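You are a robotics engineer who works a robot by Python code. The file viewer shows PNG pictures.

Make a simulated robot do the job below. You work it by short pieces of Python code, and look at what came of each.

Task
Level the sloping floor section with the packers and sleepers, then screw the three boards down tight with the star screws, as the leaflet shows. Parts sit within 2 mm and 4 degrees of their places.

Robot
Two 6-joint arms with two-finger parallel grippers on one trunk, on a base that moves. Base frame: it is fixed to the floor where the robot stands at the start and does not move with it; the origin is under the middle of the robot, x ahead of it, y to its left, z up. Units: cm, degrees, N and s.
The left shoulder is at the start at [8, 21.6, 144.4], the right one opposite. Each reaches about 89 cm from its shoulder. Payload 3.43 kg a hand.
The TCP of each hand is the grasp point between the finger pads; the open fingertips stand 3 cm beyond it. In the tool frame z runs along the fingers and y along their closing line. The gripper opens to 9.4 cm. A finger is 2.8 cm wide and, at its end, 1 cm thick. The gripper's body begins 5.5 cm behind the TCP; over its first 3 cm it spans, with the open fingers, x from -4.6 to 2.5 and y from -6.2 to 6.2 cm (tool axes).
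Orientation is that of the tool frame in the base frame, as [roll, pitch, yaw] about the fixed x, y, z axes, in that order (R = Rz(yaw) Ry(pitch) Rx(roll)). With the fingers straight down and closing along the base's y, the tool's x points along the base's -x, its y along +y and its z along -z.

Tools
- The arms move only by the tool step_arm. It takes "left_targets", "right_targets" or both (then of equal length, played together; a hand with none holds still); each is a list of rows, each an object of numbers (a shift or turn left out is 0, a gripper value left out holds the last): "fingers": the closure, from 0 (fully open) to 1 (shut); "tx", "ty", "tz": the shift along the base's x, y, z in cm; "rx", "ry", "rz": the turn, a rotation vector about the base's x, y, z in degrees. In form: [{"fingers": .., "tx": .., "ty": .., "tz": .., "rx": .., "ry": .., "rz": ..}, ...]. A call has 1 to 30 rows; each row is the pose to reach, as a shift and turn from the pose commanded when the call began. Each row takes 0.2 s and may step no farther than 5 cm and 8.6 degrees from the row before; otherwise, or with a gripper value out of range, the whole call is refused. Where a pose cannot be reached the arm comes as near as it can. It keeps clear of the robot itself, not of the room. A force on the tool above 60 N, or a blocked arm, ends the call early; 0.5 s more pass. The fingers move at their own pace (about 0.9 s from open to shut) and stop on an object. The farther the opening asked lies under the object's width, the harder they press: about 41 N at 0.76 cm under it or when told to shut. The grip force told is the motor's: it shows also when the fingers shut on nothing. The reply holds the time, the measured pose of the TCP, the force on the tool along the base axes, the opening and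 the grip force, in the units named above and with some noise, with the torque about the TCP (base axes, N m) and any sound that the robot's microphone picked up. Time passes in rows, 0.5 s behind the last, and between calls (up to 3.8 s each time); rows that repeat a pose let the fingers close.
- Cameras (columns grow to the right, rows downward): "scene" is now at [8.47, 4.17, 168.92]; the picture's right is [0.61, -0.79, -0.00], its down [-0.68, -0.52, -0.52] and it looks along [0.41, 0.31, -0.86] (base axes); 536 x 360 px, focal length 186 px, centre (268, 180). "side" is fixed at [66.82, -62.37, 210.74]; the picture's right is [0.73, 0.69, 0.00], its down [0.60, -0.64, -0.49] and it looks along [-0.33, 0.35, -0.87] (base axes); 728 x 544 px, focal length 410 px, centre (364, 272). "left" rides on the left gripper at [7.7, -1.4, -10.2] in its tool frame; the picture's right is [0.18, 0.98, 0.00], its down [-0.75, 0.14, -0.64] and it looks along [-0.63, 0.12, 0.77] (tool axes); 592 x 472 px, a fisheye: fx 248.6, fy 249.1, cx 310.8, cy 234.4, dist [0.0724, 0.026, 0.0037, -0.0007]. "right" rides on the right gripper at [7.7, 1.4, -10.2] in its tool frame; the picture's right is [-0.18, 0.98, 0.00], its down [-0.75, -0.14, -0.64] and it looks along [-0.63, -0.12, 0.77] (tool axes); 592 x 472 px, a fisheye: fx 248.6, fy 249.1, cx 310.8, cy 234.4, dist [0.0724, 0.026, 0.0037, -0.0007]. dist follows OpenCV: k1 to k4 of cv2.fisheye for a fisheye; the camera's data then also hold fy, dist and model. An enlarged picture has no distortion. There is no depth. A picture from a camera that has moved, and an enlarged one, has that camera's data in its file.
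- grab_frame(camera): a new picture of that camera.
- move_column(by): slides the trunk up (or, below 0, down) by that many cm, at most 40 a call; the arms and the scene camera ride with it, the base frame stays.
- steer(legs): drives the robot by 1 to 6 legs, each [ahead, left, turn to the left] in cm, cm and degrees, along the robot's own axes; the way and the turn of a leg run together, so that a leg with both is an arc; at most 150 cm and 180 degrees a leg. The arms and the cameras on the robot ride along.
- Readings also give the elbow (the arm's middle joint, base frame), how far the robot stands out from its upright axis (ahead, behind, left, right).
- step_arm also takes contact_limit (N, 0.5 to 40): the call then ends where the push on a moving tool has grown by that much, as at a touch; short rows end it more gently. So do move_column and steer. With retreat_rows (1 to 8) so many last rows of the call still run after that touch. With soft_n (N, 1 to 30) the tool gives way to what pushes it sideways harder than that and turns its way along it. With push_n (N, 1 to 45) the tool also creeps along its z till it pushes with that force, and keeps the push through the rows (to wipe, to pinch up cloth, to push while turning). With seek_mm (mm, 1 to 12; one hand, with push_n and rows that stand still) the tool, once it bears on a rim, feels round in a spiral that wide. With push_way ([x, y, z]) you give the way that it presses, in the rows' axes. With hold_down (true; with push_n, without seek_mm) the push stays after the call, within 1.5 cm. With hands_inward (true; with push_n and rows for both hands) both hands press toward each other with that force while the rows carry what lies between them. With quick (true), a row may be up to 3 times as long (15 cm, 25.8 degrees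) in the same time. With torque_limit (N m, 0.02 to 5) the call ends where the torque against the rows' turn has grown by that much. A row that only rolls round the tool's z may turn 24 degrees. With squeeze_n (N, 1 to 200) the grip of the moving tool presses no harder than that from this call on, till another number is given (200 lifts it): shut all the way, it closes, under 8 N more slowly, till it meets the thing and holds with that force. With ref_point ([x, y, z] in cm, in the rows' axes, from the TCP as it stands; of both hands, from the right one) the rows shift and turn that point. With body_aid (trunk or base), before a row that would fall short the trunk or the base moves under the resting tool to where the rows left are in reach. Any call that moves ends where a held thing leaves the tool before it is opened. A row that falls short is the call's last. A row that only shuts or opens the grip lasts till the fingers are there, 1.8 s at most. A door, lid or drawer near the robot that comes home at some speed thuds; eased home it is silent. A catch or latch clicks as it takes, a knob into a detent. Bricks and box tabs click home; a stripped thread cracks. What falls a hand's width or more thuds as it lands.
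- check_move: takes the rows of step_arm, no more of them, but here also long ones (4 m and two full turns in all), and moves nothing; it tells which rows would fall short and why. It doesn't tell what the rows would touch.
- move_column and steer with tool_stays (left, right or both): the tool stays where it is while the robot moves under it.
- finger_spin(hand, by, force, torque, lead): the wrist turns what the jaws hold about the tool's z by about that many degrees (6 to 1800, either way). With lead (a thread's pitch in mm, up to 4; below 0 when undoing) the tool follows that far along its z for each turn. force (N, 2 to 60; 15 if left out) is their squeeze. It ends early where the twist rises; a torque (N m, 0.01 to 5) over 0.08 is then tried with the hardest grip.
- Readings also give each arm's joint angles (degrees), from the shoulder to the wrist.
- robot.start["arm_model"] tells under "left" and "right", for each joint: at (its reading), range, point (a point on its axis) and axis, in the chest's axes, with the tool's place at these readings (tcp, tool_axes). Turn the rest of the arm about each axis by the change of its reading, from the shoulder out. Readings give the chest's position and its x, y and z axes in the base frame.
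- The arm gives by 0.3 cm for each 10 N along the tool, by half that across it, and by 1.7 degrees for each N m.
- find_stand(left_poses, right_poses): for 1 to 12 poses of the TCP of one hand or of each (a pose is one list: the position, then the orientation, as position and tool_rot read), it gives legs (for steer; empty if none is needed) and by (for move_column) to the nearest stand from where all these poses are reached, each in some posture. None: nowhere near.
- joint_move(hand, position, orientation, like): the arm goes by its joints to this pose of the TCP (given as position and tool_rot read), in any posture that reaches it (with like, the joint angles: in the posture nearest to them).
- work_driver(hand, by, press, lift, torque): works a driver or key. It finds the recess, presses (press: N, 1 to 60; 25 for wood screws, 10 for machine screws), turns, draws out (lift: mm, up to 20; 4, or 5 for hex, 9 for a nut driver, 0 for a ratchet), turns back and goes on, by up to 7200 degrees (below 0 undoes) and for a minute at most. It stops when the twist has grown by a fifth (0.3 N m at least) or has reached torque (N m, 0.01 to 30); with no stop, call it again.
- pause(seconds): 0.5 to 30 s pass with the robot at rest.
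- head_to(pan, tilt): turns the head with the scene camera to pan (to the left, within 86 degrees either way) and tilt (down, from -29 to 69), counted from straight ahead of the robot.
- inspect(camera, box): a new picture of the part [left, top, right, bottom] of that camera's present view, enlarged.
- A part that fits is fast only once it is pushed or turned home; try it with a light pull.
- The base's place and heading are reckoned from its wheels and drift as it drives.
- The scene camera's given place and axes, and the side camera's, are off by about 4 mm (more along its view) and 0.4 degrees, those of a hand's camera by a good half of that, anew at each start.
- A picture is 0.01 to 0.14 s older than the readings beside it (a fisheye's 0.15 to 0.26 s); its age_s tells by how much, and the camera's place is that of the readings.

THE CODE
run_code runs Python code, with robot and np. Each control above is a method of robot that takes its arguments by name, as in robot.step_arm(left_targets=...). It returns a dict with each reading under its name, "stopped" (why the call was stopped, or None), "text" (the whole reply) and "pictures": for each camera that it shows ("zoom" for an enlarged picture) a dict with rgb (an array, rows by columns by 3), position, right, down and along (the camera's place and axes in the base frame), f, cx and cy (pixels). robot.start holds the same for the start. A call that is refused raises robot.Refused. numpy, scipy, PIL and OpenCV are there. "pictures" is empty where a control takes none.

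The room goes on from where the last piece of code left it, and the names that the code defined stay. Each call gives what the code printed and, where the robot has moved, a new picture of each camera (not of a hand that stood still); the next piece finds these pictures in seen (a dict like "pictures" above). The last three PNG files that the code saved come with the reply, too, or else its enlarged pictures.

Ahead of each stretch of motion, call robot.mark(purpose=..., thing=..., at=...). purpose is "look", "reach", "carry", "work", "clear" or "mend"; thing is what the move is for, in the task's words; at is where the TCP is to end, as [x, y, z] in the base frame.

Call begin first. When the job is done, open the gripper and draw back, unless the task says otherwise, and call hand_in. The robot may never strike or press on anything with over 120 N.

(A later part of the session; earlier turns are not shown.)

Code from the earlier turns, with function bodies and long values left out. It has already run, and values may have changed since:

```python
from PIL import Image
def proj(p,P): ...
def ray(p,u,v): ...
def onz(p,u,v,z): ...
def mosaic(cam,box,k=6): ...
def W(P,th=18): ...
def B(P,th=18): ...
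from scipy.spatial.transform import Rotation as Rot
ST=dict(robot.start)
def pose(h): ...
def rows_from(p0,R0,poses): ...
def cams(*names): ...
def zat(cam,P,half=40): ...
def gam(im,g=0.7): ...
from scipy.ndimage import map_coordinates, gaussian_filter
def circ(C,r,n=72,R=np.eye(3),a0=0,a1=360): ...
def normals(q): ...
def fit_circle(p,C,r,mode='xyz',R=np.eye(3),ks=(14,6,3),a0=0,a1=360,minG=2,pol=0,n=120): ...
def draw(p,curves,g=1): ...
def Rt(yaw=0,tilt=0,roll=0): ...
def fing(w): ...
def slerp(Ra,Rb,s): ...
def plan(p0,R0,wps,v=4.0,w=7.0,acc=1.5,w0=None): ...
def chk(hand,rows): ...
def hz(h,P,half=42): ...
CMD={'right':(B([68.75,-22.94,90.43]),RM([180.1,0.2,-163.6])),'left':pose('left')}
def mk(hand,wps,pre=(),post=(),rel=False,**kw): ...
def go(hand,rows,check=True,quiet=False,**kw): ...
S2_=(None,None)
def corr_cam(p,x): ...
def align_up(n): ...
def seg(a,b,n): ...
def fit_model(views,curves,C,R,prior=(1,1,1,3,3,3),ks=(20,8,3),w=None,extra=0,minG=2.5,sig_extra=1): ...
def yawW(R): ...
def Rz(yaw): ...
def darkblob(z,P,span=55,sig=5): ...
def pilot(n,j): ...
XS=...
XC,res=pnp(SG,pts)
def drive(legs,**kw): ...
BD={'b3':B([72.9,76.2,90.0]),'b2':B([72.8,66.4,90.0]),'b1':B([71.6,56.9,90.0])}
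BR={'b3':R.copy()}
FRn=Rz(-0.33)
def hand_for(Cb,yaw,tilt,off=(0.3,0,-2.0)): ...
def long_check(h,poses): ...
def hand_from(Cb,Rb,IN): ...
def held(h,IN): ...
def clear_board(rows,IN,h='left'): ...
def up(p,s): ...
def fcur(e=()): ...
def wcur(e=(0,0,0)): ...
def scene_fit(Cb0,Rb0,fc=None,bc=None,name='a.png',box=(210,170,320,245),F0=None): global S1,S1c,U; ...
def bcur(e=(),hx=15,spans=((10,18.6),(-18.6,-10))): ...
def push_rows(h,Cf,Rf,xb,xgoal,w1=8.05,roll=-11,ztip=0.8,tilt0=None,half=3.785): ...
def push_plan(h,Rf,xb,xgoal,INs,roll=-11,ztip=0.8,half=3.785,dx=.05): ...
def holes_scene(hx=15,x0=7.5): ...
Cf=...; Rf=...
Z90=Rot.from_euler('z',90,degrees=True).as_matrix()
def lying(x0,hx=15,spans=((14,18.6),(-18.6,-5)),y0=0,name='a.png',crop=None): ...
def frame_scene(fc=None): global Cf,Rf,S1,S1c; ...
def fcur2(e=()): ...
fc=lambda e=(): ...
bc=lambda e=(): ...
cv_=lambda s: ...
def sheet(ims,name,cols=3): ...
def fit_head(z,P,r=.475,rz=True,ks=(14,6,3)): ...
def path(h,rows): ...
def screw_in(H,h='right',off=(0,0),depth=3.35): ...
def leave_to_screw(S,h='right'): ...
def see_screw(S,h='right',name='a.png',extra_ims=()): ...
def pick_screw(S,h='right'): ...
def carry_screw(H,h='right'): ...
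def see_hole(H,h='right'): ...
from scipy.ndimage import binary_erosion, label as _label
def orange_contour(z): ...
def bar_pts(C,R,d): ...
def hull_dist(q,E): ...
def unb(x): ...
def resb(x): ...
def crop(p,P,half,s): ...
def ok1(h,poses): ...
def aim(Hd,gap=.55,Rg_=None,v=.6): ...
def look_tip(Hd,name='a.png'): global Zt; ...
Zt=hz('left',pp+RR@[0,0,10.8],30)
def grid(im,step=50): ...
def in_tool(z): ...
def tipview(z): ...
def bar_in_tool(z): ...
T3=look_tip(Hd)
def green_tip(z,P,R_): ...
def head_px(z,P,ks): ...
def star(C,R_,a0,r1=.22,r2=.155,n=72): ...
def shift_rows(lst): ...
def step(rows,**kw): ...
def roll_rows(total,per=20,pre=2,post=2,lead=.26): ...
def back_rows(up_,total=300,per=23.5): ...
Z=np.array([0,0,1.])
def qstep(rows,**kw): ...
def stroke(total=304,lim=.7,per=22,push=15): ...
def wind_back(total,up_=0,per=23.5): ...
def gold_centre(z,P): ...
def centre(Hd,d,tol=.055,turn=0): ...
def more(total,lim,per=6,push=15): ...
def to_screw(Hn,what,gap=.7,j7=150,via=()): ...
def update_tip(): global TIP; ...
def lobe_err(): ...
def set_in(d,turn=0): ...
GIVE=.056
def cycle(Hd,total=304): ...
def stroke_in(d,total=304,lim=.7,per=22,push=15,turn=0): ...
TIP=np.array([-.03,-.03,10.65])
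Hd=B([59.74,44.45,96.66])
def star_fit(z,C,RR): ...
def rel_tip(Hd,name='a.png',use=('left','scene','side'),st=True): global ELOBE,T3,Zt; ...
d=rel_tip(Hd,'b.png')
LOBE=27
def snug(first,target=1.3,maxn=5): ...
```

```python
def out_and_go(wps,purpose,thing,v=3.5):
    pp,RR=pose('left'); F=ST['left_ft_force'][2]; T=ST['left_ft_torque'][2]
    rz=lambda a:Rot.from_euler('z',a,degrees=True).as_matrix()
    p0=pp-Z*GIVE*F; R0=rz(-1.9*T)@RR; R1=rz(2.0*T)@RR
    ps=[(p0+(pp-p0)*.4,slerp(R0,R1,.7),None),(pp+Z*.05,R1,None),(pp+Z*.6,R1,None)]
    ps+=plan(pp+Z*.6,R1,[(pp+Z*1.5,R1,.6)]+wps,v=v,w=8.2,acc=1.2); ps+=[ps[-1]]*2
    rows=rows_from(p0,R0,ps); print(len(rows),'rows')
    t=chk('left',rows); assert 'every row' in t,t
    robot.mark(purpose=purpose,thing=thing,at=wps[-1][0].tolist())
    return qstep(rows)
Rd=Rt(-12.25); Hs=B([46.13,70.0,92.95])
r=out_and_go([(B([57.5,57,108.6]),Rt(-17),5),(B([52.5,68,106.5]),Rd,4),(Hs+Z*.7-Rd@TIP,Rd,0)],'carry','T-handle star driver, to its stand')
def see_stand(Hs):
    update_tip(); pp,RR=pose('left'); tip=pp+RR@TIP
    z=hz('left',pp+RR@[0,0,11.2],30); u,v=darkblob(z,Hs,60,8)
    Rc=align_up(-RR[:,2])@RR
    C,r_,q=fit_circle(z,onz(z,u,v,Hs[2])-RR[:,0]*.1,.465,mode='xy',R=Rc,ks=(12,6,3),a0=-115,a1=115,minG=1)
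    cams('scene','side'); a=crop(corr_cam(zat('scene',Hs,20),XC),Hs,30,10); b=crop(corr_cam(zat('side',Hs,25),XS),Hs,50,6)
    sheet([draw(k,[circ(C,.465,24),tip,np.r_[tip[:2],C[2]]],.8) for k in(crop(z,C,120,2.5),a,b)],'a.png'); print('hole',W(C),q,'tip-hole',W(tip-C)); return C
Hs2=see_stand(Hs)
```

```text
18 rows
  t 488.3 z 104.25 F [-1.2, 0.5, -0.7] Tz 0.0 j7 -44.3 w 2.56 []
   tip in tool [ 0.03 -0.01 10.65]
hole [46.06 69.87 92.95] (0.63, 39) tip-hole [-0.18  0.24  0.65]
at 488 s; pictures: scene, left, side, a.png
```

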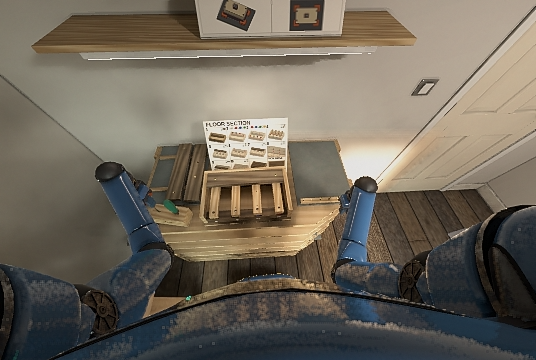

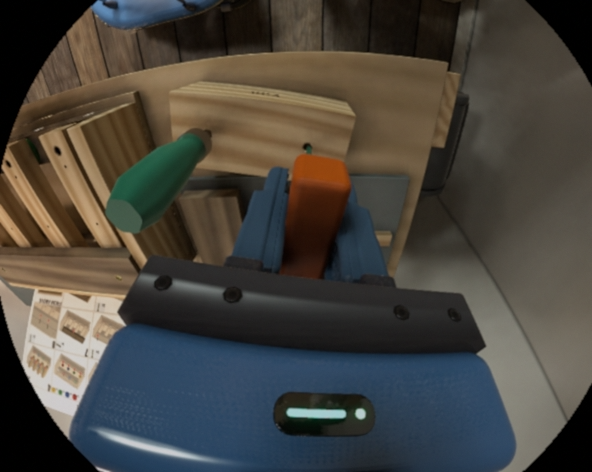

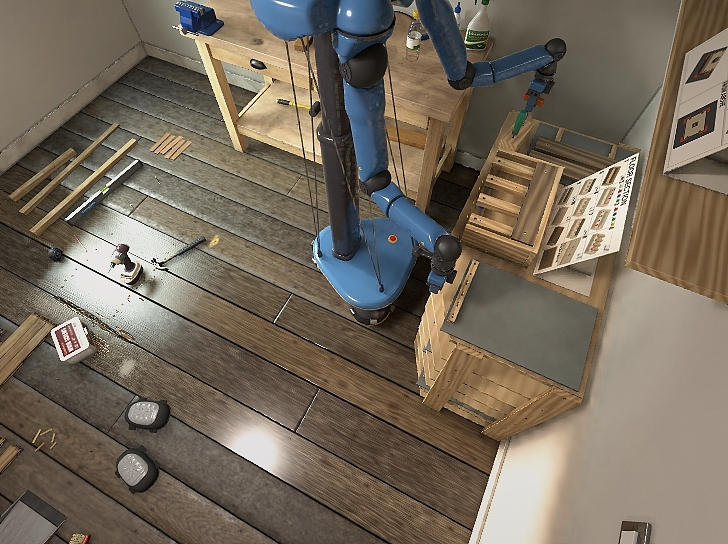

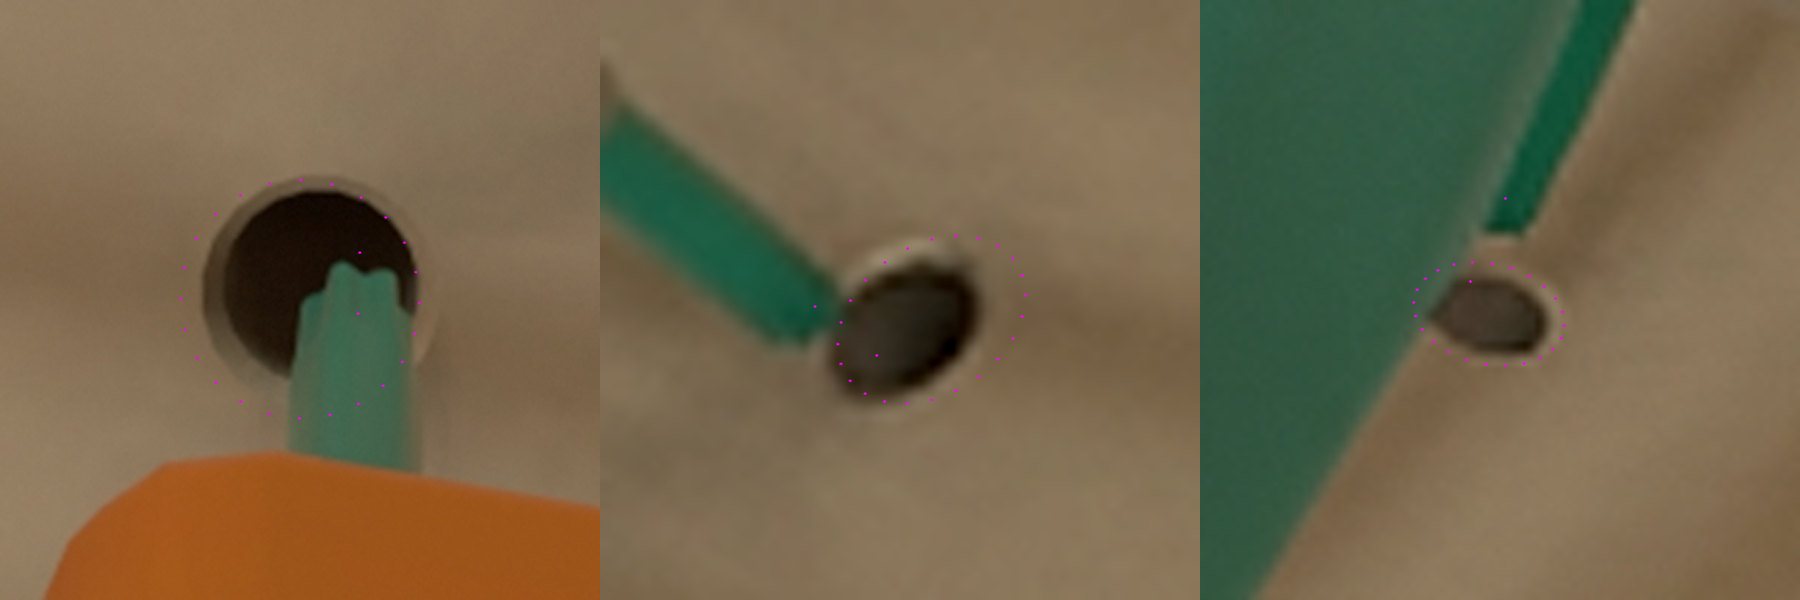

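```python
def see_stand(Hs):
    update_tip(); pp,RR=pose('left'); tip=pp+RR@TIP
    z=hz('left',pp+RR@[0,0,11.2],30); Hb=Hs-Z*.07
    g=gaussian_filter(z['rgb'].astype(float),(1,1,0)); L=np.log(g.mean(-1)+8); bad=((g[...,1]-g[...,0])>-2)|((g[...,0]-g[...,1])/(g[...,0]+10)>.4)&(g[...,0]>70); L[bad]=np.nan
    def sc(C):
        def smp(r): q=proj(z,circ(C,r,48)); return map_coordinates(L,[q[:,1]-.5,q[:,0]-.5],order=1,mode='nearest',prefilter=False)
        return np.nansum(np.clip(smp(.42)-smp(.34),-.5,.7))
    C=np.r_[tip[:2],Hb[2]]
    for st,n in((.05,12),(.012,4)):
        c=[C+np.array([i*st,j*st,0]) for i in range(-n,n+1) for j in range(-n,n+1)]; C=c[int(np.argmax([sc(x) for x in c]))]
    C=C+Z*.07
    cams('scene','side'); a=crop(corr_cam(zat('scene',Hs,20),XC),Hs,30,10); b=crop(corr_cam(zat('side',Hs,25),XS),Hs,50,6)
    sheet([draw(k,[circ(C,.465,24),tip,np.r_[tip[:2],C[2]]],.8) for k in(crop(z,C,120,2.5),a,b)],'a.png'); print('hole',W(C),'tip-hole',W(tip-C)); return C
Hs2=see_stand(Hs)
def put_driver(Hs2):
    pp,RR=pose('left'); tip=pp+RR@TIP; c=np.r_[(Hs2-tip)[:2],0]; g=tip[2]-Hs2[2]
    rows=mk('left',[(pp+c-Z*(g-.2),RR,.2),(pp+c-Z*(g+6.35),RR,0)],rel=True,v=1.0,acc=.35)
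    r=qstep(rows,contact_limit=6); pp,RR=pose('left'); print('depth',Hs2[2]-(pp+RR@TIP)[2]); return r
r=put_driver(Hs2)
```

```text
tip in tool [ 0.03 -0.01 10.65]
hole [46.   69.95 92.95] tip-hole [-0.12  0.16  0.65]
  t 491.9 z 97.09 F [0.1, 0.6, 0.0] Tz 0.01 j7 -44.0 w 2.56 []
depth 6.509463315082641
at 492 s; pictures: scene, left, side, a.png
```

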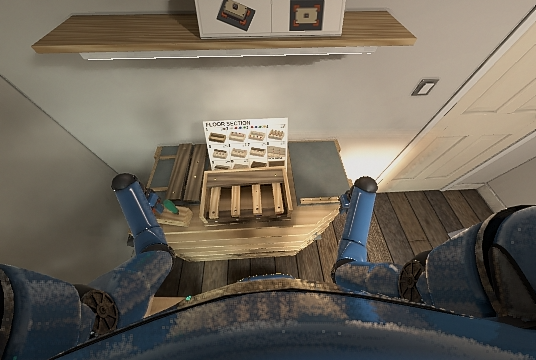

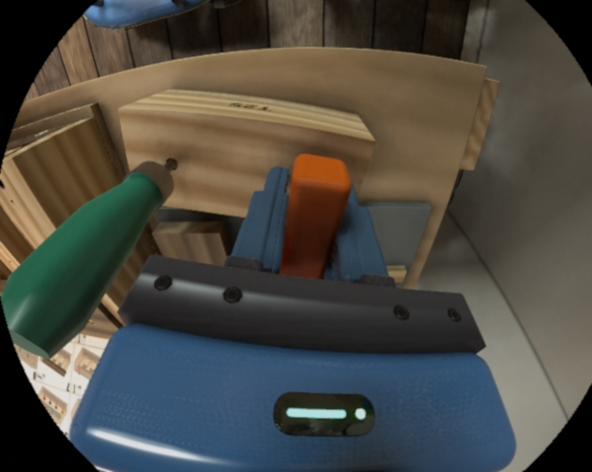

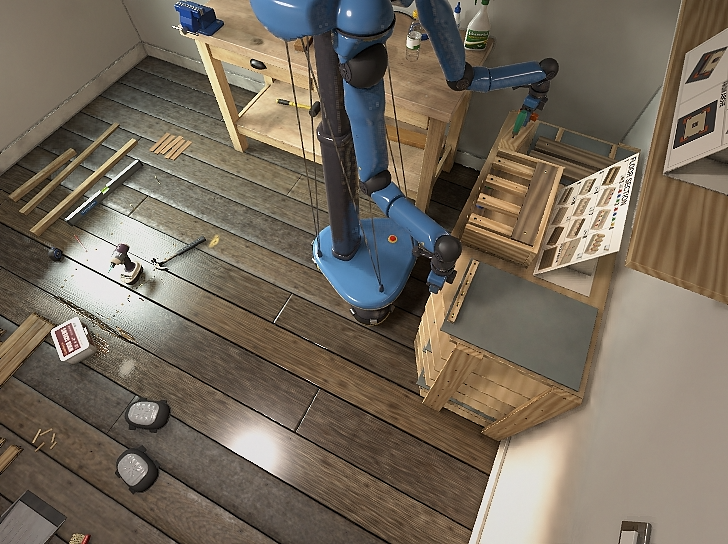

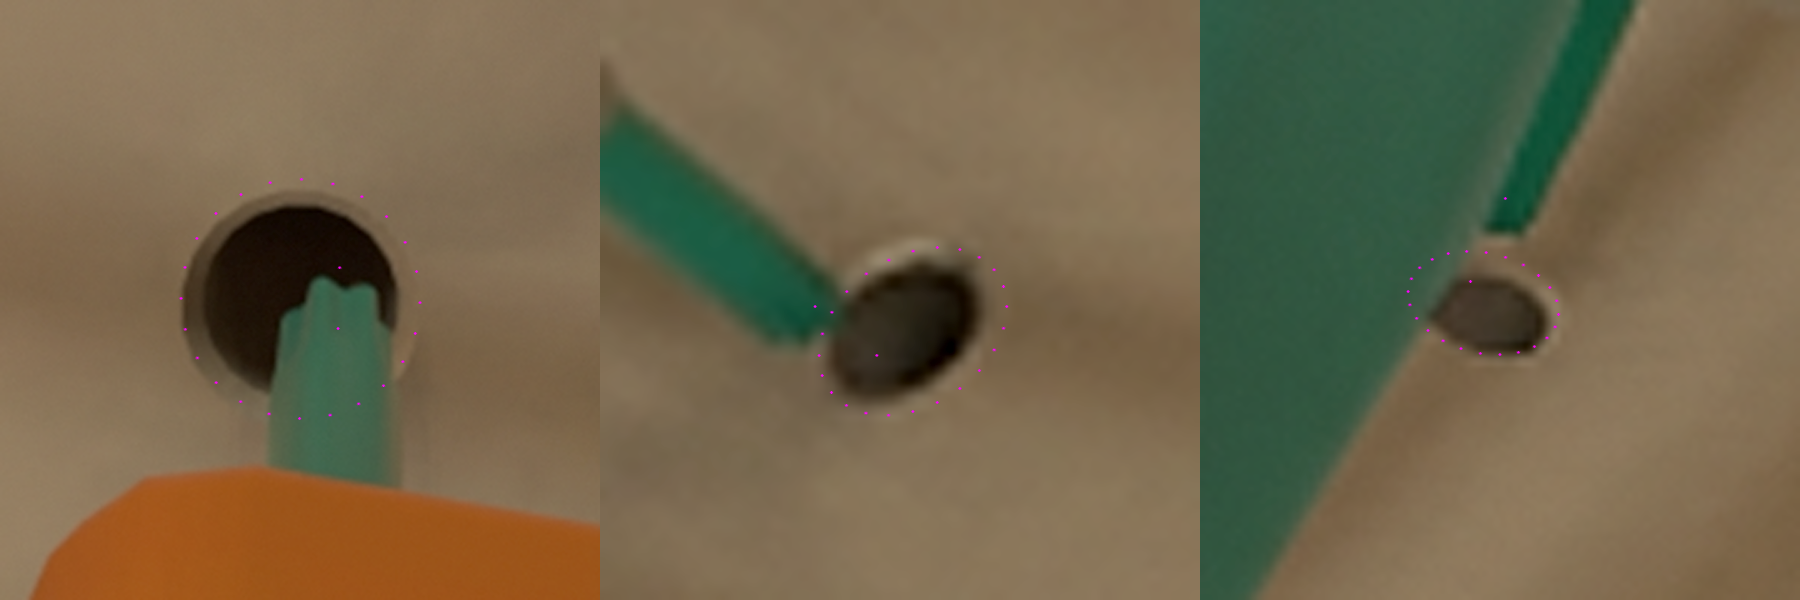

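```python
def let_driver():
    pp,RR=pose('left'); CMD['left']=(pp,RR)
    robot.mark(purpose='clear',thing='T-handle star driver',at=(pp+Z*6.6).tolist())
    go('left',[dict(fingers=fing(4.6))],quiet=True)
    go('left',mk('left',[(pp+Z*6.6,RR)],v=2.5,acc=1.2))
let_driver()
tilt=11; off=(1.1*np.tan(np.radians(tilt)),0,-1.9)
p,Rg1=hand_for(BD['b1'],-1.7,tilt,off)
robot.mark(purpose='reach',thing='middle board',at=p.tolist())
drive([[8.9,0,0]])
hovp=p+Z*5.2+B([0,.3,0])
rows=mk('left',[(B([68,60,102.5]),Rt(-4,10),4,8.4),(hovp,Rg1,0,8.4)],post=S2_+(None,),v=3.5,acc=1.2)
print(long_check('left',[(hovp,Rg1),(p,Rg1)]))
r=go('left',rows)
```

```text
left t 494.1 W [ 46.13  70.04 103.93] rot [-179.7, -0.3, -174.6] F [-0.5, 0.3, 0.4] T [0.02, -0.01, 0.0] w 4.57 gf 0.0 stop None
   err [ 0.   -0.03  0.24] [0. 0. 0.]
left t 495.8 W [ 54.84  70.12 103.89] rot [-179.7, -0.2, -174.6] F [0.0, 0.4, 0.1] T [-0.01, -0.04, 0.01] w 4.57 gf 0.0 stop None
right t 495.8 W [ 47.77 -15.68  95.45] rot [-179.9, 0.0, -163.3] F [0.0, 0.2, 1.1] T [-0.02, 0.0, 0.03] w 1.78 gf 0.1 stop None
base [ 6.17 23.22] 18.0 chest [  6.08  23.56 150.47]
every row is in reach
left t 498.4 W [71.49 57.16 96.15] rot [179.9, 10.7, -163.9] F [-1.1, 0.8, 0.2] T [0.01, -0.02, 0.03] w 8.35 gf 0.1 stop None
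   err [ 0.25 -0.06 -0.09] [ 0.11  0.3  -0.18]
at 498 s; pictures: scene, right, left, side
```

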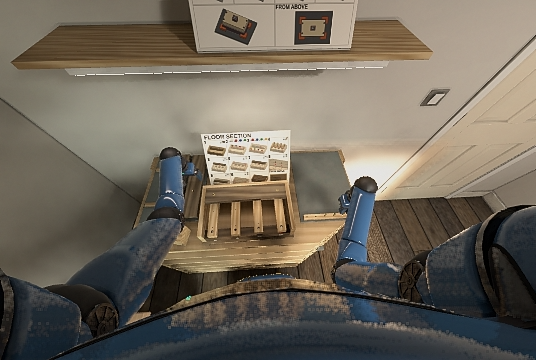

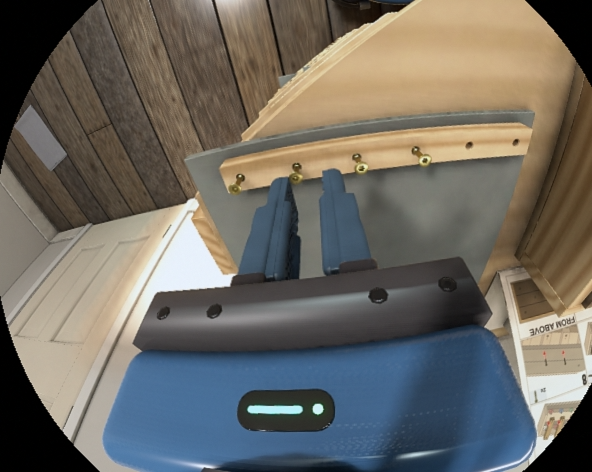

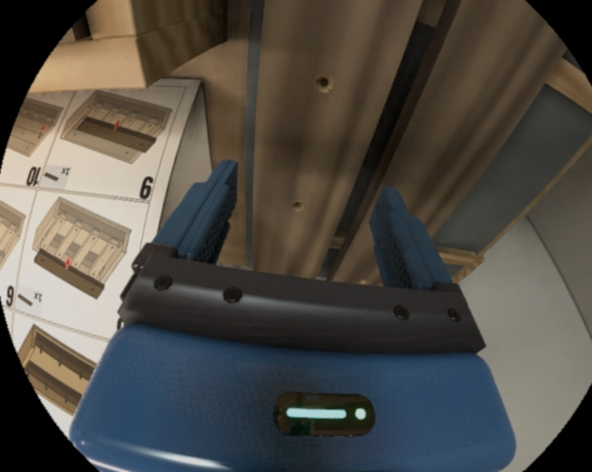

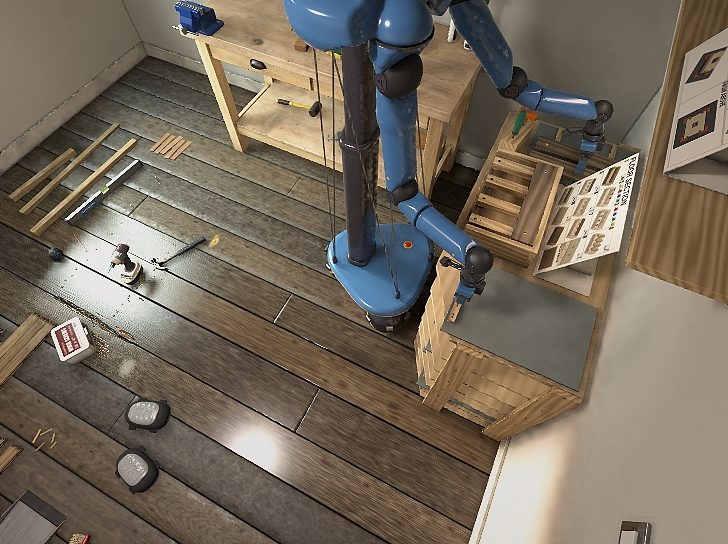

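```python
P=BD['b1']; Rb=Rz(-1.7)
VB=[hz('left',P+Rb@[x,y,0],half) for x,y,half in [(-5,0,75),(5,0,60),(0,4,55),(0,-4,55),(12,0,45)]]
u,v=darkblob(VB[0],P+Rb@[-5,0,0],60,4); P1=P+onz(VB[0],u,v,90)-(P+Rb@[-5,0,0]); print(W(P1))
bc=lambda e=():[(seg([-12,s*3.785,0],[16,s*3.785,0],200),.7) for s in(-1,1)]+[(circ([s*5,0,0],.515,30),1) for s in(-1,1)]
C,R,e,q=fit_model(VB,bc,P1,Rb,prior=(1,1,.3,.5,.5,2),ks=(20,8,3),w=8.35); print(W(C),yawW(R),np.degrees(W(R[:,2])[:2]),q)
Zl=hz('left',B([73,49.4,95]),70)
lf=seg(B([68,49.4,86.5]),B([68+.57*20,49.4,106.5]),40)
nb=seg(BD['b2']+Rb@[-12,-3.785,0],BD['b2']+Rb@[12,-3.785,0],40)
sheet([draw(z,[X[::3]@R.T+C for X,_ in bc()]+[nb],.7) for z in VB]+[draw(Zl,[lf],.8)],'a.png',3)
```

```text
[71.21 56.94 90.  ]
[71.49 56.97 89.92] -1.780985195852478 [-0.04  0.04] (0.12, 564, 597)
at 498 s; pictures: a.png
```

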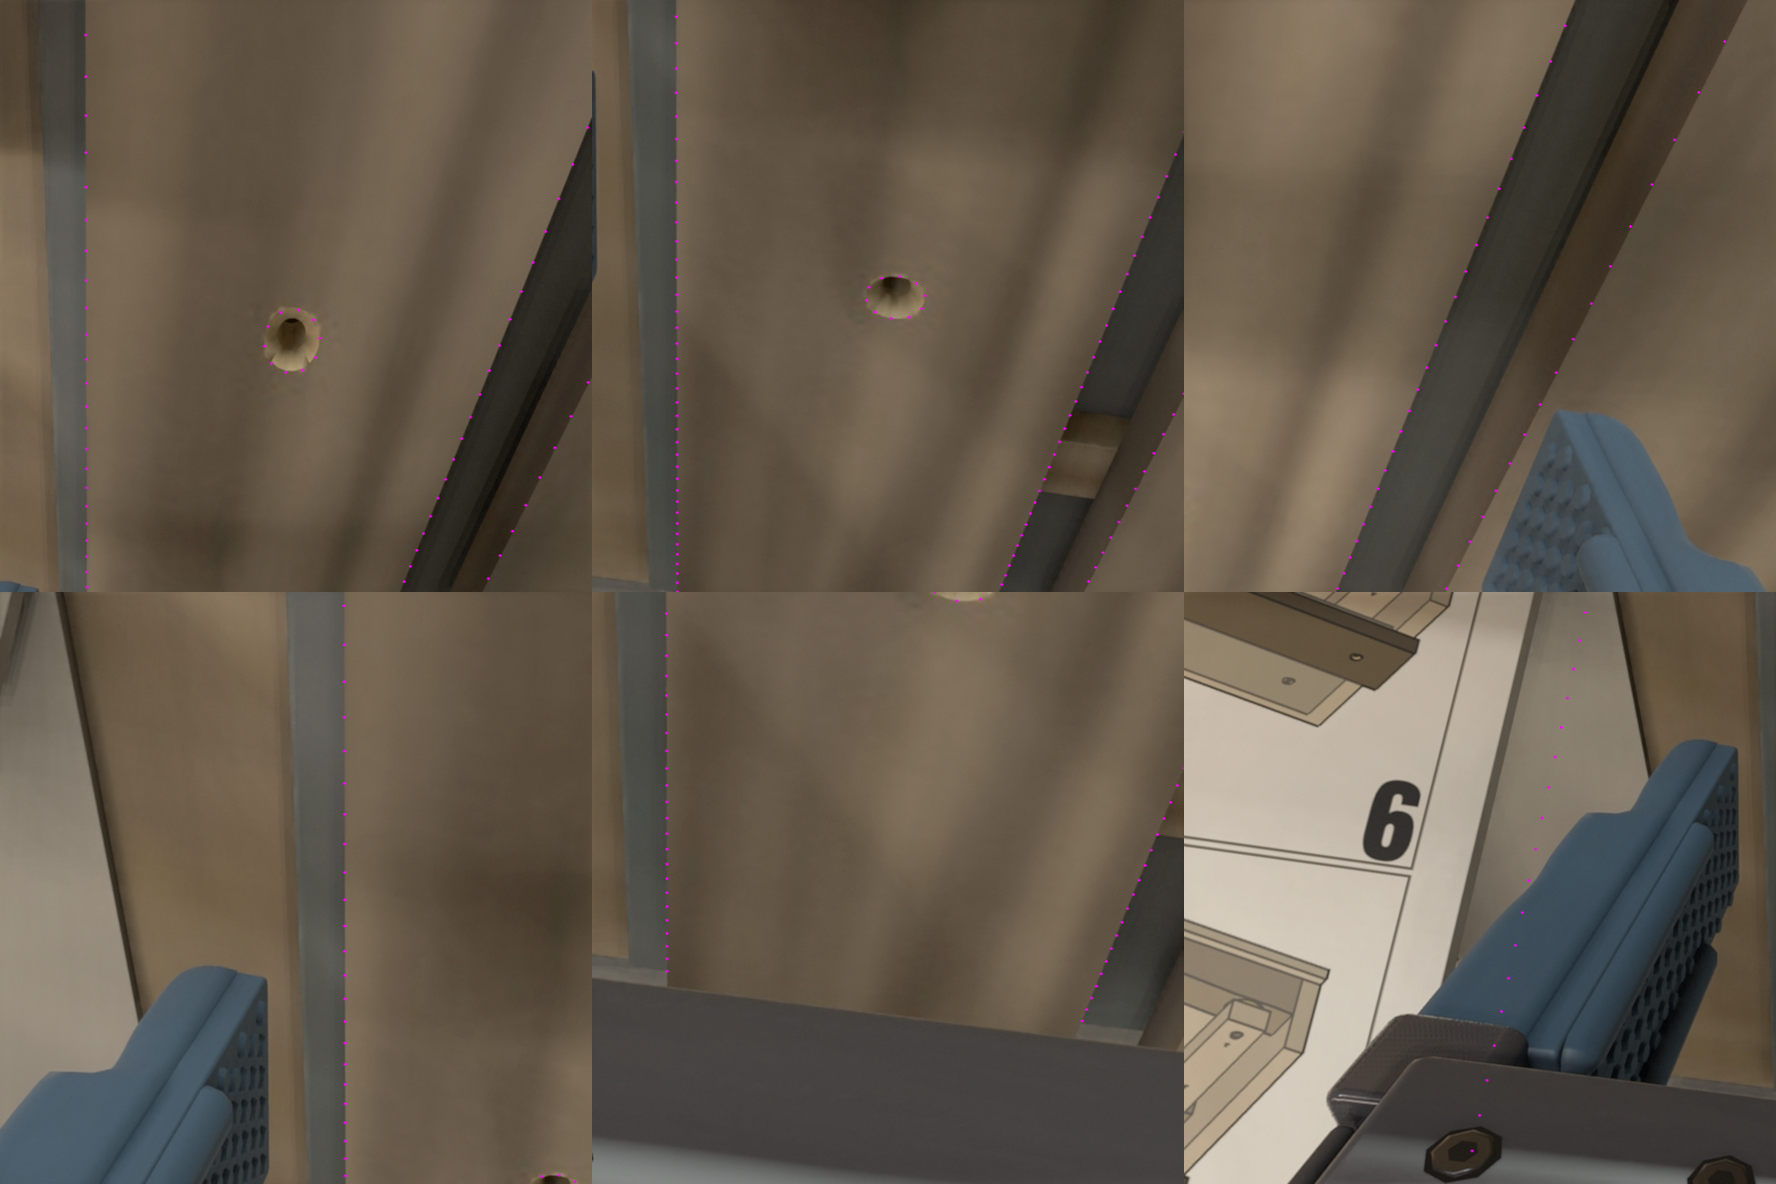

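```python
BD['b1']=C.copy(); BR['b1']=R.copy()
p,Rg1=hand_for(BD['b1']+B([0,-.05,0]),-1.78,tilt,off); pp,RR=pose('left')
r=go('left',mk('left',[(np.r_[p[:2],pp[2]-2.0],Rg1,1),(p,Rg1)],rel=True,v=1.5),contact_limit=8)
assert not r['stopped']
r=go('left',[dict(fingers=1.0),dict(),dict()]); CMD['left']=pose('left')
pp,RR=pose('left'); IN=(RR.T@(BD['b1']-pp),RR.T@BR['b1']); IN[0][1]=0; print(IN[0])
FLn=B([52.15,29.5,95.0])
hov=hand_for(FLn+FRn@[-1.65,0,4.8],89.67,tilt,off)
full=[(*hand_for(B([71.3,57.1,97.5]),-1.78,tilt,off),3),(*hand_for(B([69.5,57,100.6]),10,tilt,off),3),(*hand_for(B([63,52,100.8]),42,tilt,off),5),(*hand_for(B([55,41,100.8]),72,tilt,off),5),(*hov,0)]
rows=mk('left',full,post=S2_,v=3.6,w=6,acc=1.2); print(len(rows),chk('left',rows)); print(clear_board(rows,IN).min(0))
print(long_check('left',[x[:2] for x in full]+[hand_for(FLn+FRn@[-1.65,0,1.8],89.67,tilt,off),(FLn+FRn@[0,0,4.4],Rt(89.67,0,-13)),(FLn+FRn@[-1,0,8.5],Rt(85,0,-8))]))
```

```text
left t 501.0 W [71.14 56.95 90.89] rot [-179.9, 11.2, -163.8] F [0.3, -0.1, 0.1] T [-0.01, -0.01, 0.0] w 8.35 gf 0.0 stop None
   err [ 0.26 -0.04 -0.17] [ 0.    0.1  -0.22]
left t 502.4 W [71.29 56.84 90.97] rot [-179.9, 11.3, -163.5] F [-1.0, -0.2, 1.4] T [-0.04, -0.23, -0.03] w 7.48 gf 40.5 stop None
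   err [ 0.42 -0.15 -0.09] [ 0.   -0.    0.08]
[0.02 0.   1.07]
23 every row is in reach
[5.06 6.71 3.06 1.7  2.45]
every row is in reach
at 502 s; pictures: scene, left, side
```

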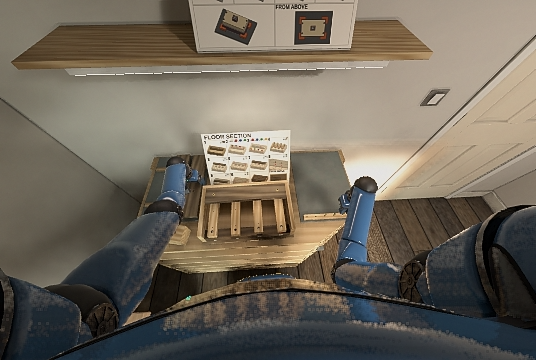

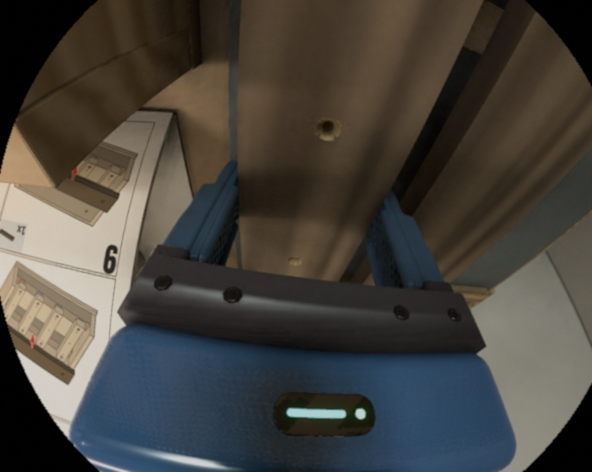

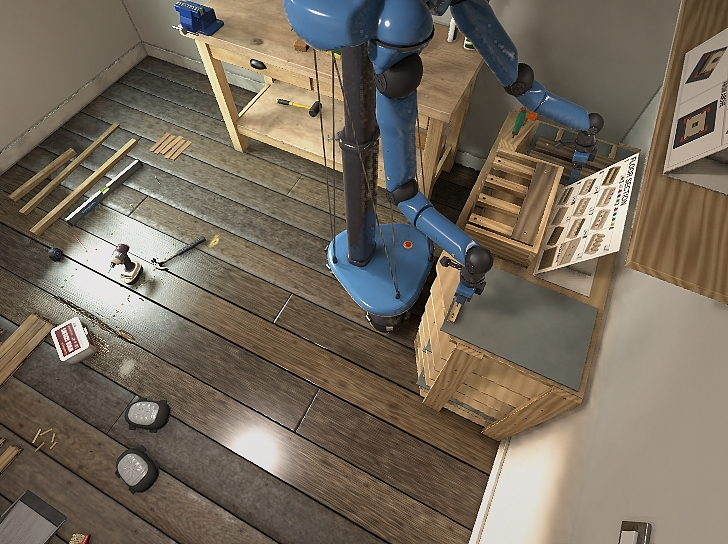

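```python
def in_hand(IN,hx=5):
    Cb,Rb=held('left',IN); V=[hz('left',Cb+Rb@[x,0,0],half) for x,half in[(-5,90),(4,70),(-8,90)]]
    C,R,e,q=fit_model(V,bc,Cb,Rb,prior=(1,.3,.3,.5,1,1),ks=(25,10,3),w=ST['left_grip_width']); pp,RR=pose('left'); print('in hand',RR.T@(C-pp),'level',np.degrees(W(R[:,2])[:2]),q)
    return (RR.T@(C-pp),RR.T@R)
IN=in_hand(IN)
Rgoal=FRn@Z90
ph,Rh=hand_from(FLn+FRn@[-1.65,0,4.8],Rgoal,IN)
full[-1]=(ph,Rh,0)
robot.mark(purpose='carry',thing='middle board',at=(ph-Z*3).tolist())
r=go('left',mk('left',full,post=S2_,v=3.6,w=6,acc=1.2))
IN=in_hand(IN)
S1=mosaic('scene',[190,170,305,250]); S1c=corr_cam(S1,XC); U=up(S1c,2.6); Image.fromarray(gam(U['rgb'],.8)).save('a.png')
```

```text
in hand [-0.09 -0.04  1.08] level [-0.24 -0.02] (0.09, 215, 233)
left t 507.0 W [ 50.35  29.41 100.94] rot [179.9, 10.8, -72.4] F [-0.2, 0.0, -2.6] T [-0.01, 0.0, 0.02] w 7.48 gf 41.1 stop None
   err [-0.11  0.19  0.1 ] [-0.26  0.22 -0.28]
in hand [-0.09 -0.04  1.08] level [0.26 0.3 ] (0.08, 210, 231)
at 507 s; pictures: scene, left, side, a.png
```

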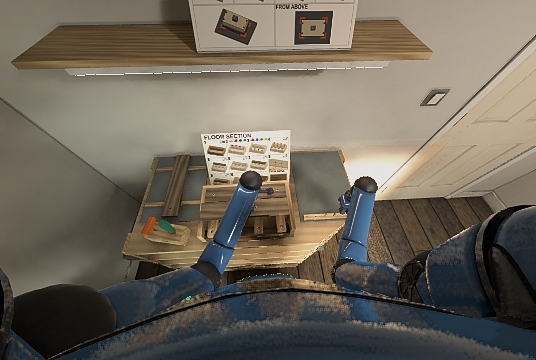

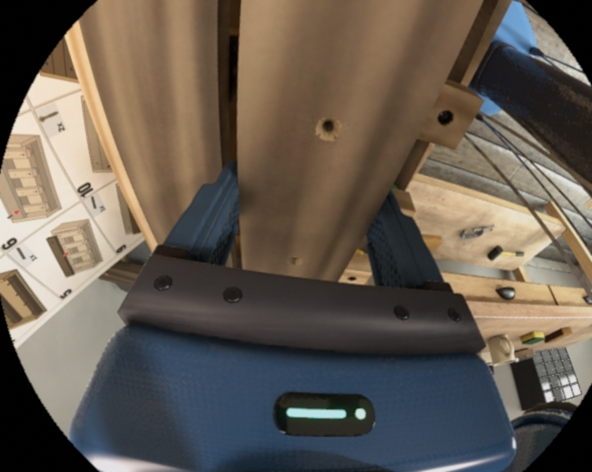

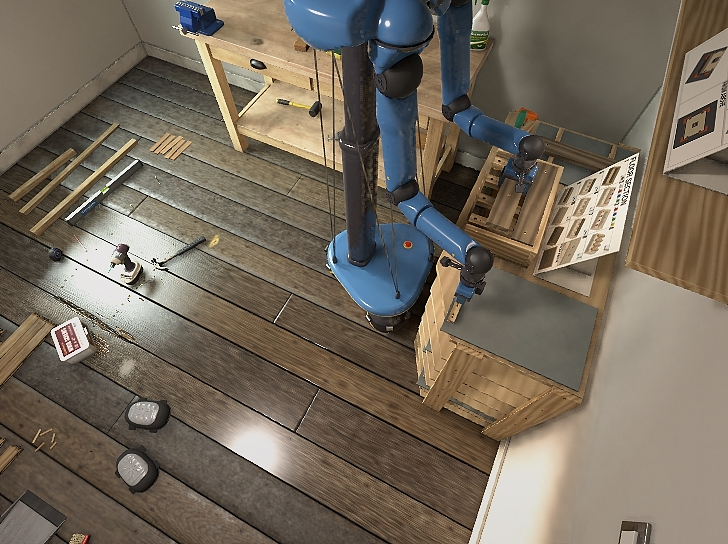

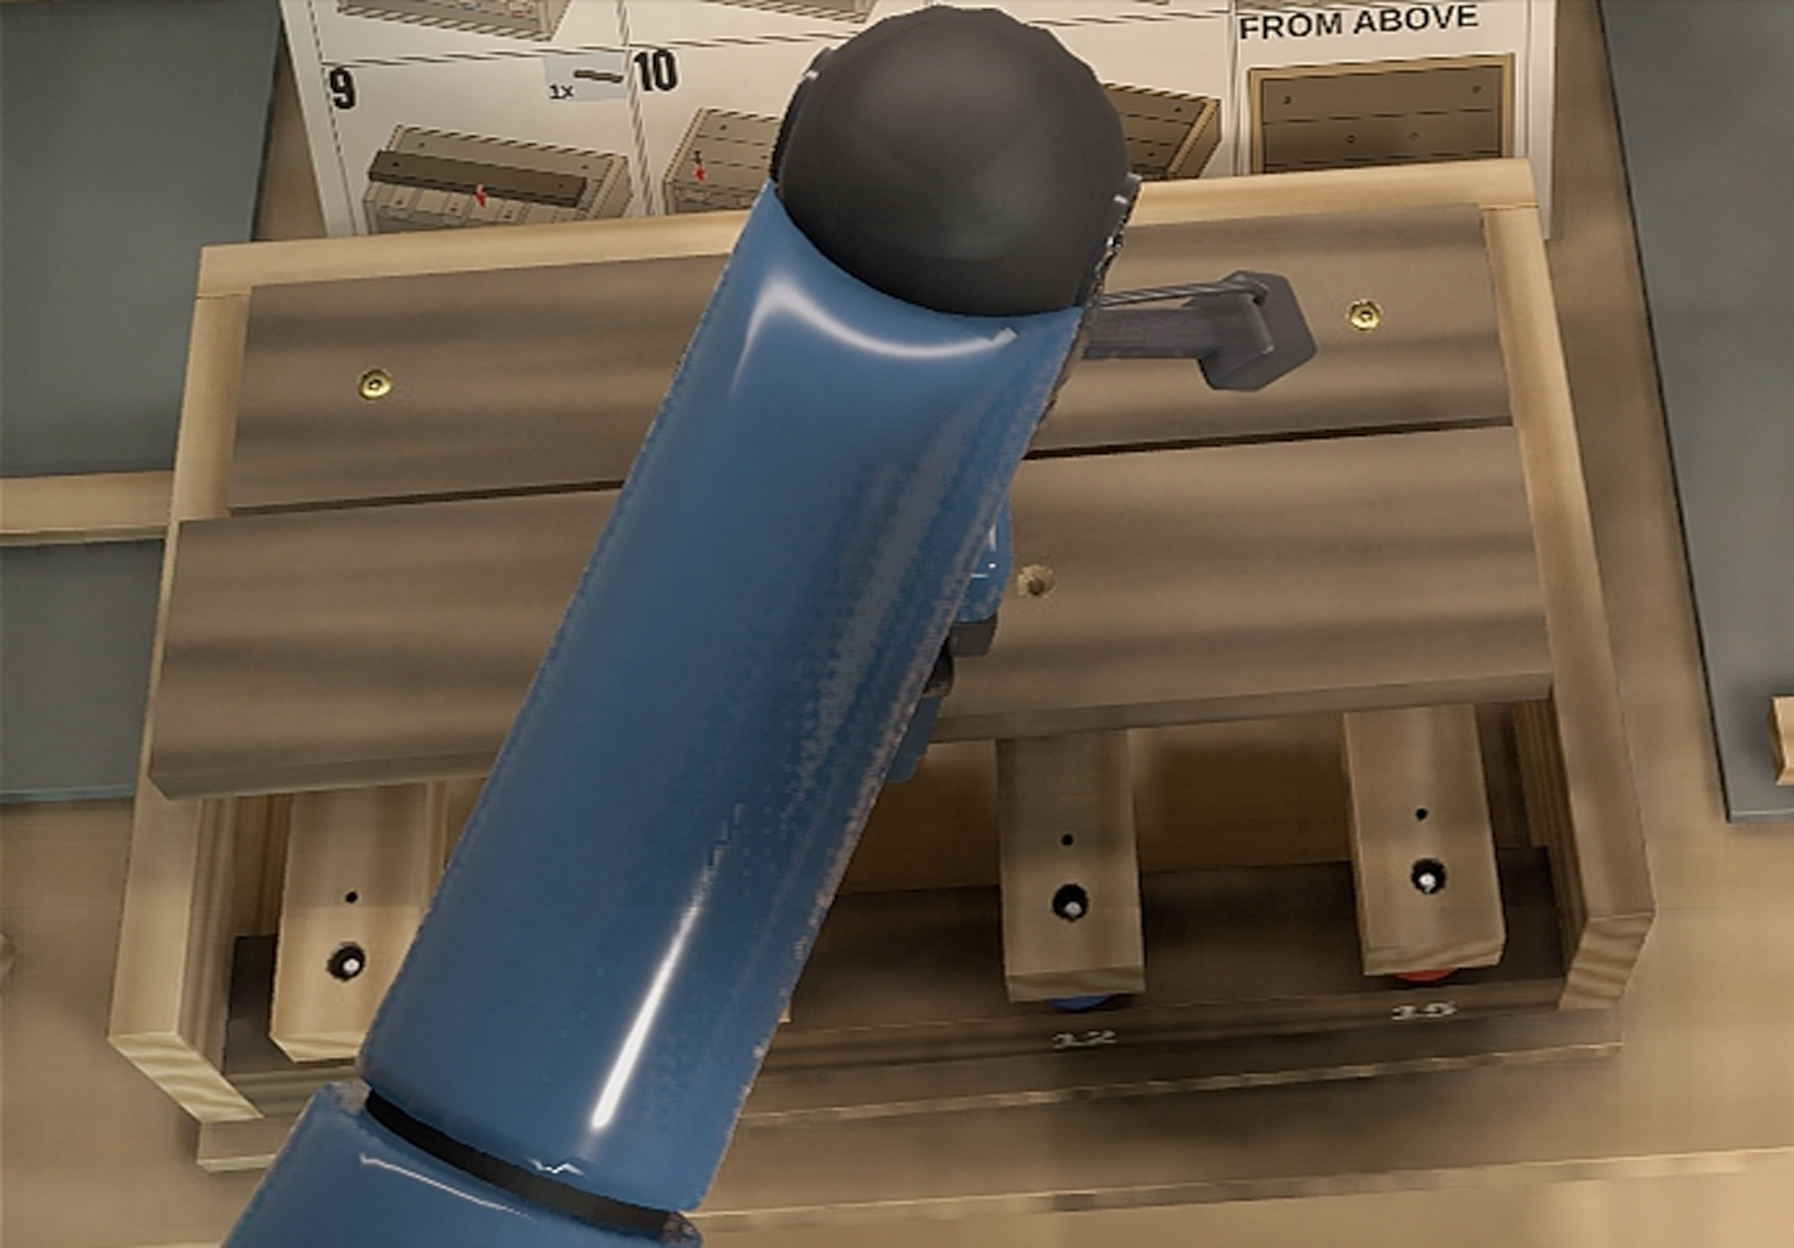

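```python
BOX=(190,170,305,250)
def fcur3(e=()):
    cs=[]
    for y in(15,-5,-15):
        cs+=[(seg([-11,y+s*1.9,0],[-6.5,y+s*1.9,0],30),.4) for s in(-1,1)]+[(circ([-7.6,y,0],.175,16),1)]
    cs+=[(circ([7.62,s*15,1.8],.5,24),.7) for s in(-1,1)]
    return cs
def bcur1(e=()):
    L=19; w=3.785; spans=((11,18.6),(-18.6,-5))
    return [(seg([a,w,0],[b,w,0],60),.4) for a,b in spans]+[(seg([a,w,-1.75],[b,w,-1.75],60),.3) for a,b in spans]+[(seg([s*L,-3.3,0],[s*L,3.5,0],50),1) for s in(-1,1)]+[(circ([-5,0,0],.515,30),1)]+[(seg([a,-w,0],[b,-w,0],60),.4) for a,b in((9,18.6),(-18.6,-6))]
def scene_fit2(Cb0,Rb0,fc,bc_,new=True,ksb=(6,3,2),pb=(.5,.5,.3,.3,.5,.6)):
    global S1,S1c,U,Cf,Rf
    if new: S1=mosaic('scene',list(BOX)); S1c=corr_cam(S1,XC)
    Cf,Rf,e,q=fit_model([S1c],fc,Cf,Rf,prior=(.6,.6,.1,.02,.02,.6),ks=(6,4,3)); print('frame',W(Cf),round(yawW(Rf),2),q)
    C2,R2,e,q=fit_model([S1c],bc_,Cb0,Rb0,prior=pb,ks=ksb); print('board',W(C2),round(yawW(R2),2),np.degrees(W(R2[:,2])[:2]),q)
    print('board in frame',Rf.T@(C2-Cf),round(yawW(R2)-yawW(Rf),2))
    U=up(S1c,2.6)
    Image.fromarray(draw(U,[P[::2]@Rf.T+Cf for P,_ in fc()]+[P[::2]@R2.T+C2 for P,_ in bc_()],.8)).save('a.png')
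    return C2,R2
P=onz(U,1067,840,95.04); Cf=P-Rf@[-7.6,-5,0]; print(W(Cf))
Cb,Rb=held('left',IN); print(W(Cb),yawW(Rb))
Cb0=onz(U,1035,580,Cb[2])+Rb@[5,0,0]; print(W(Cb0))
Cb2,Rb2=scene_fit2(Cb0,Rb,fcur3,bcur1,new=False)
```

```text
[52.03 29.47 95.03]
[50.39 29.7  99.9 ] 89.39014029735795
[50.3  29.85 99.87]
frame [52.01 29.43 95.04] -0.38 (0.15, 231, 239)
board [ 50.05  29.91 100.28] 89.52 [0.29 0.11] (0.14, 405, 412)
board in frame [-1.98  0.47  5.24] 89.9
at 507 s; pictures: a.png
```

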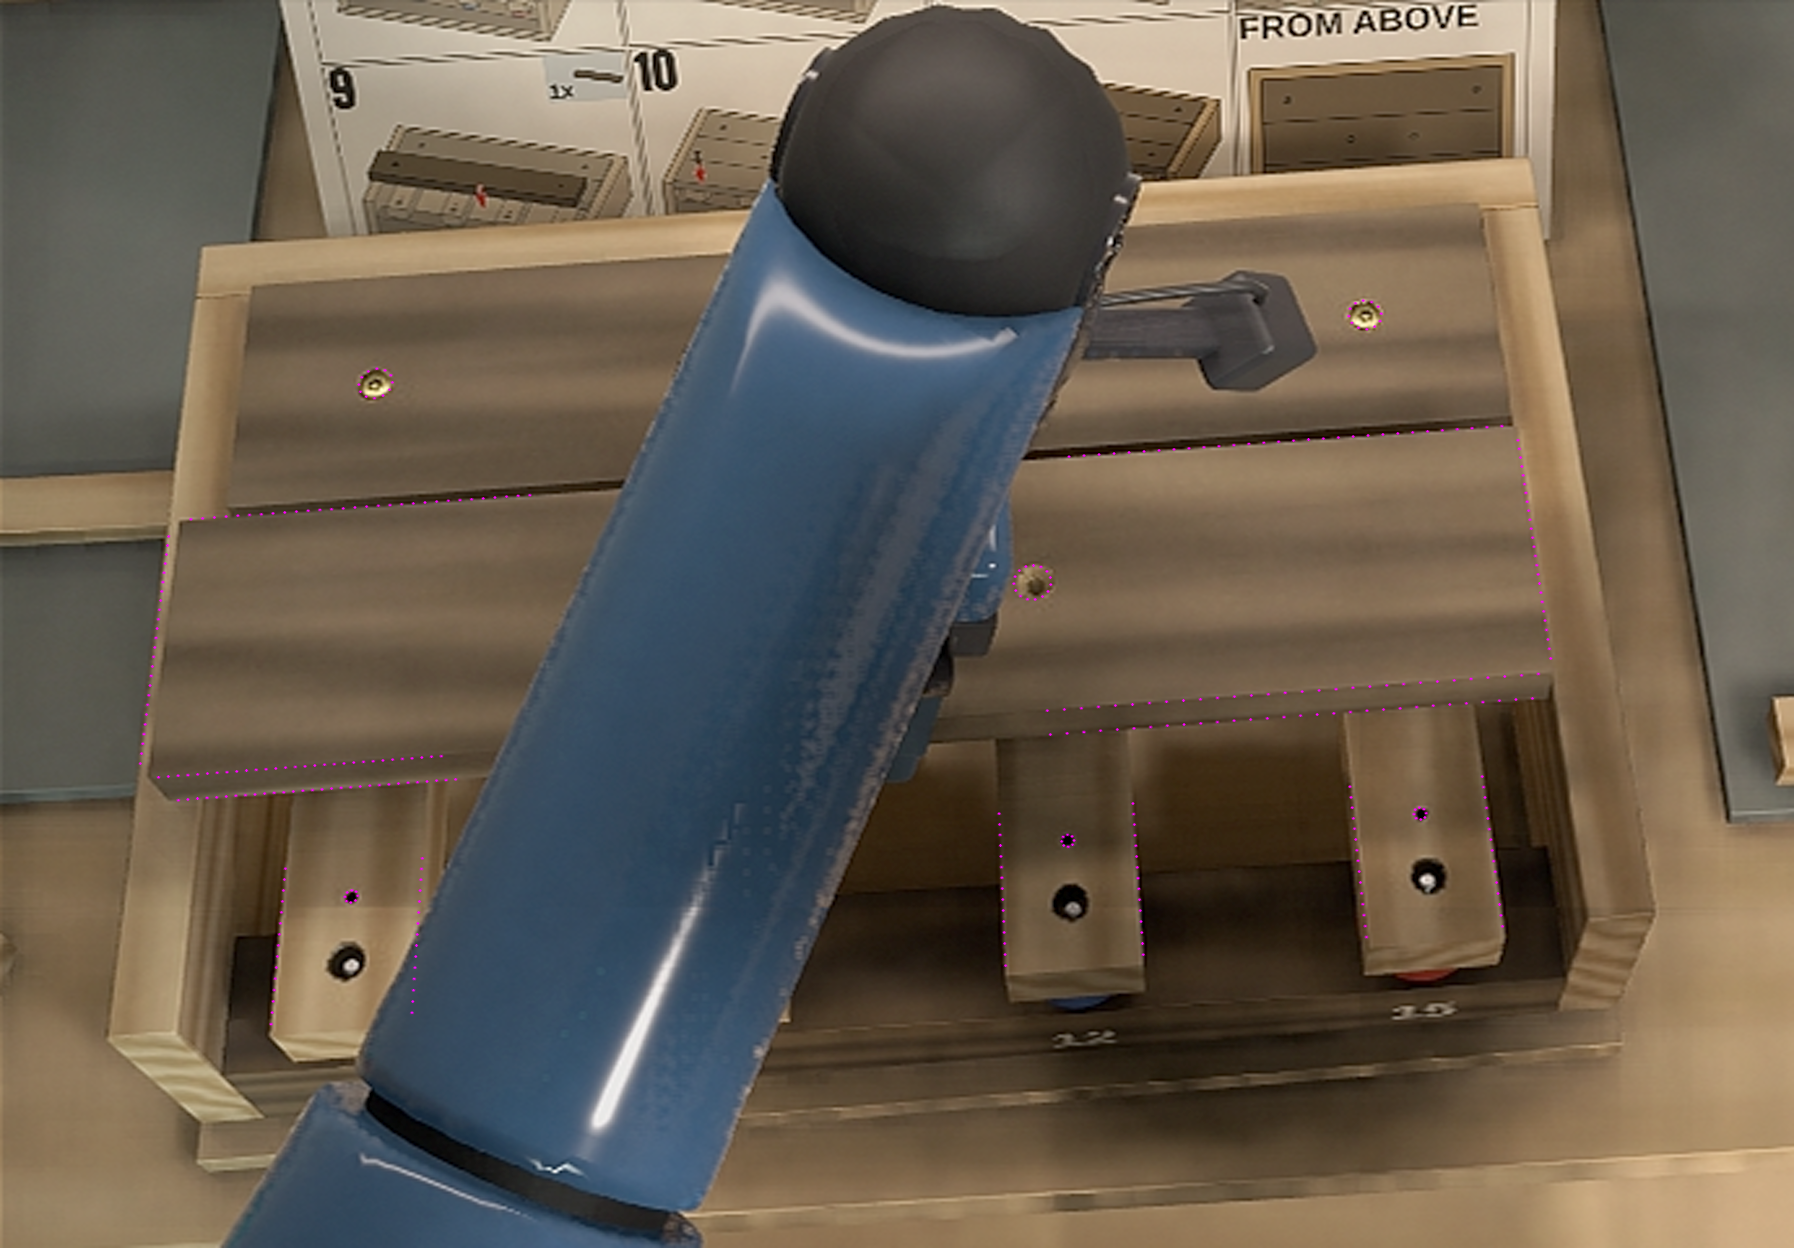

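```python
Cb2,Rb2=scene_fit2(Cb0+B([0,-.08,0]),Rb,fcur3,bcur1,new=False,ksb=(2.2,2,2),pb=(.3,.3,.1,.3,.3,.6))
Cb,Rb=held('left',IN)
VL=[hz('left',Cf+Rf@[x,y,zz],half) for x,y,zz,half in [(-9,-5,0,45),(3.8,-6,1.8,60),(3.8,-12,1.8,60)]]
sheet([gam(v['rgb'],.8) for v in VL],'b.png',3)
```

```text
frame [52.01 29.42 95.04] -0.4 (0.16, 230, 238)
board [50.23 29.84 99.88] 89.44 [0.27 0.28] (0.06, 416, 419)
board in frame [-1.79  0.41  4.83] 89.84
at 507 s; pictures: a.png, b.png
```

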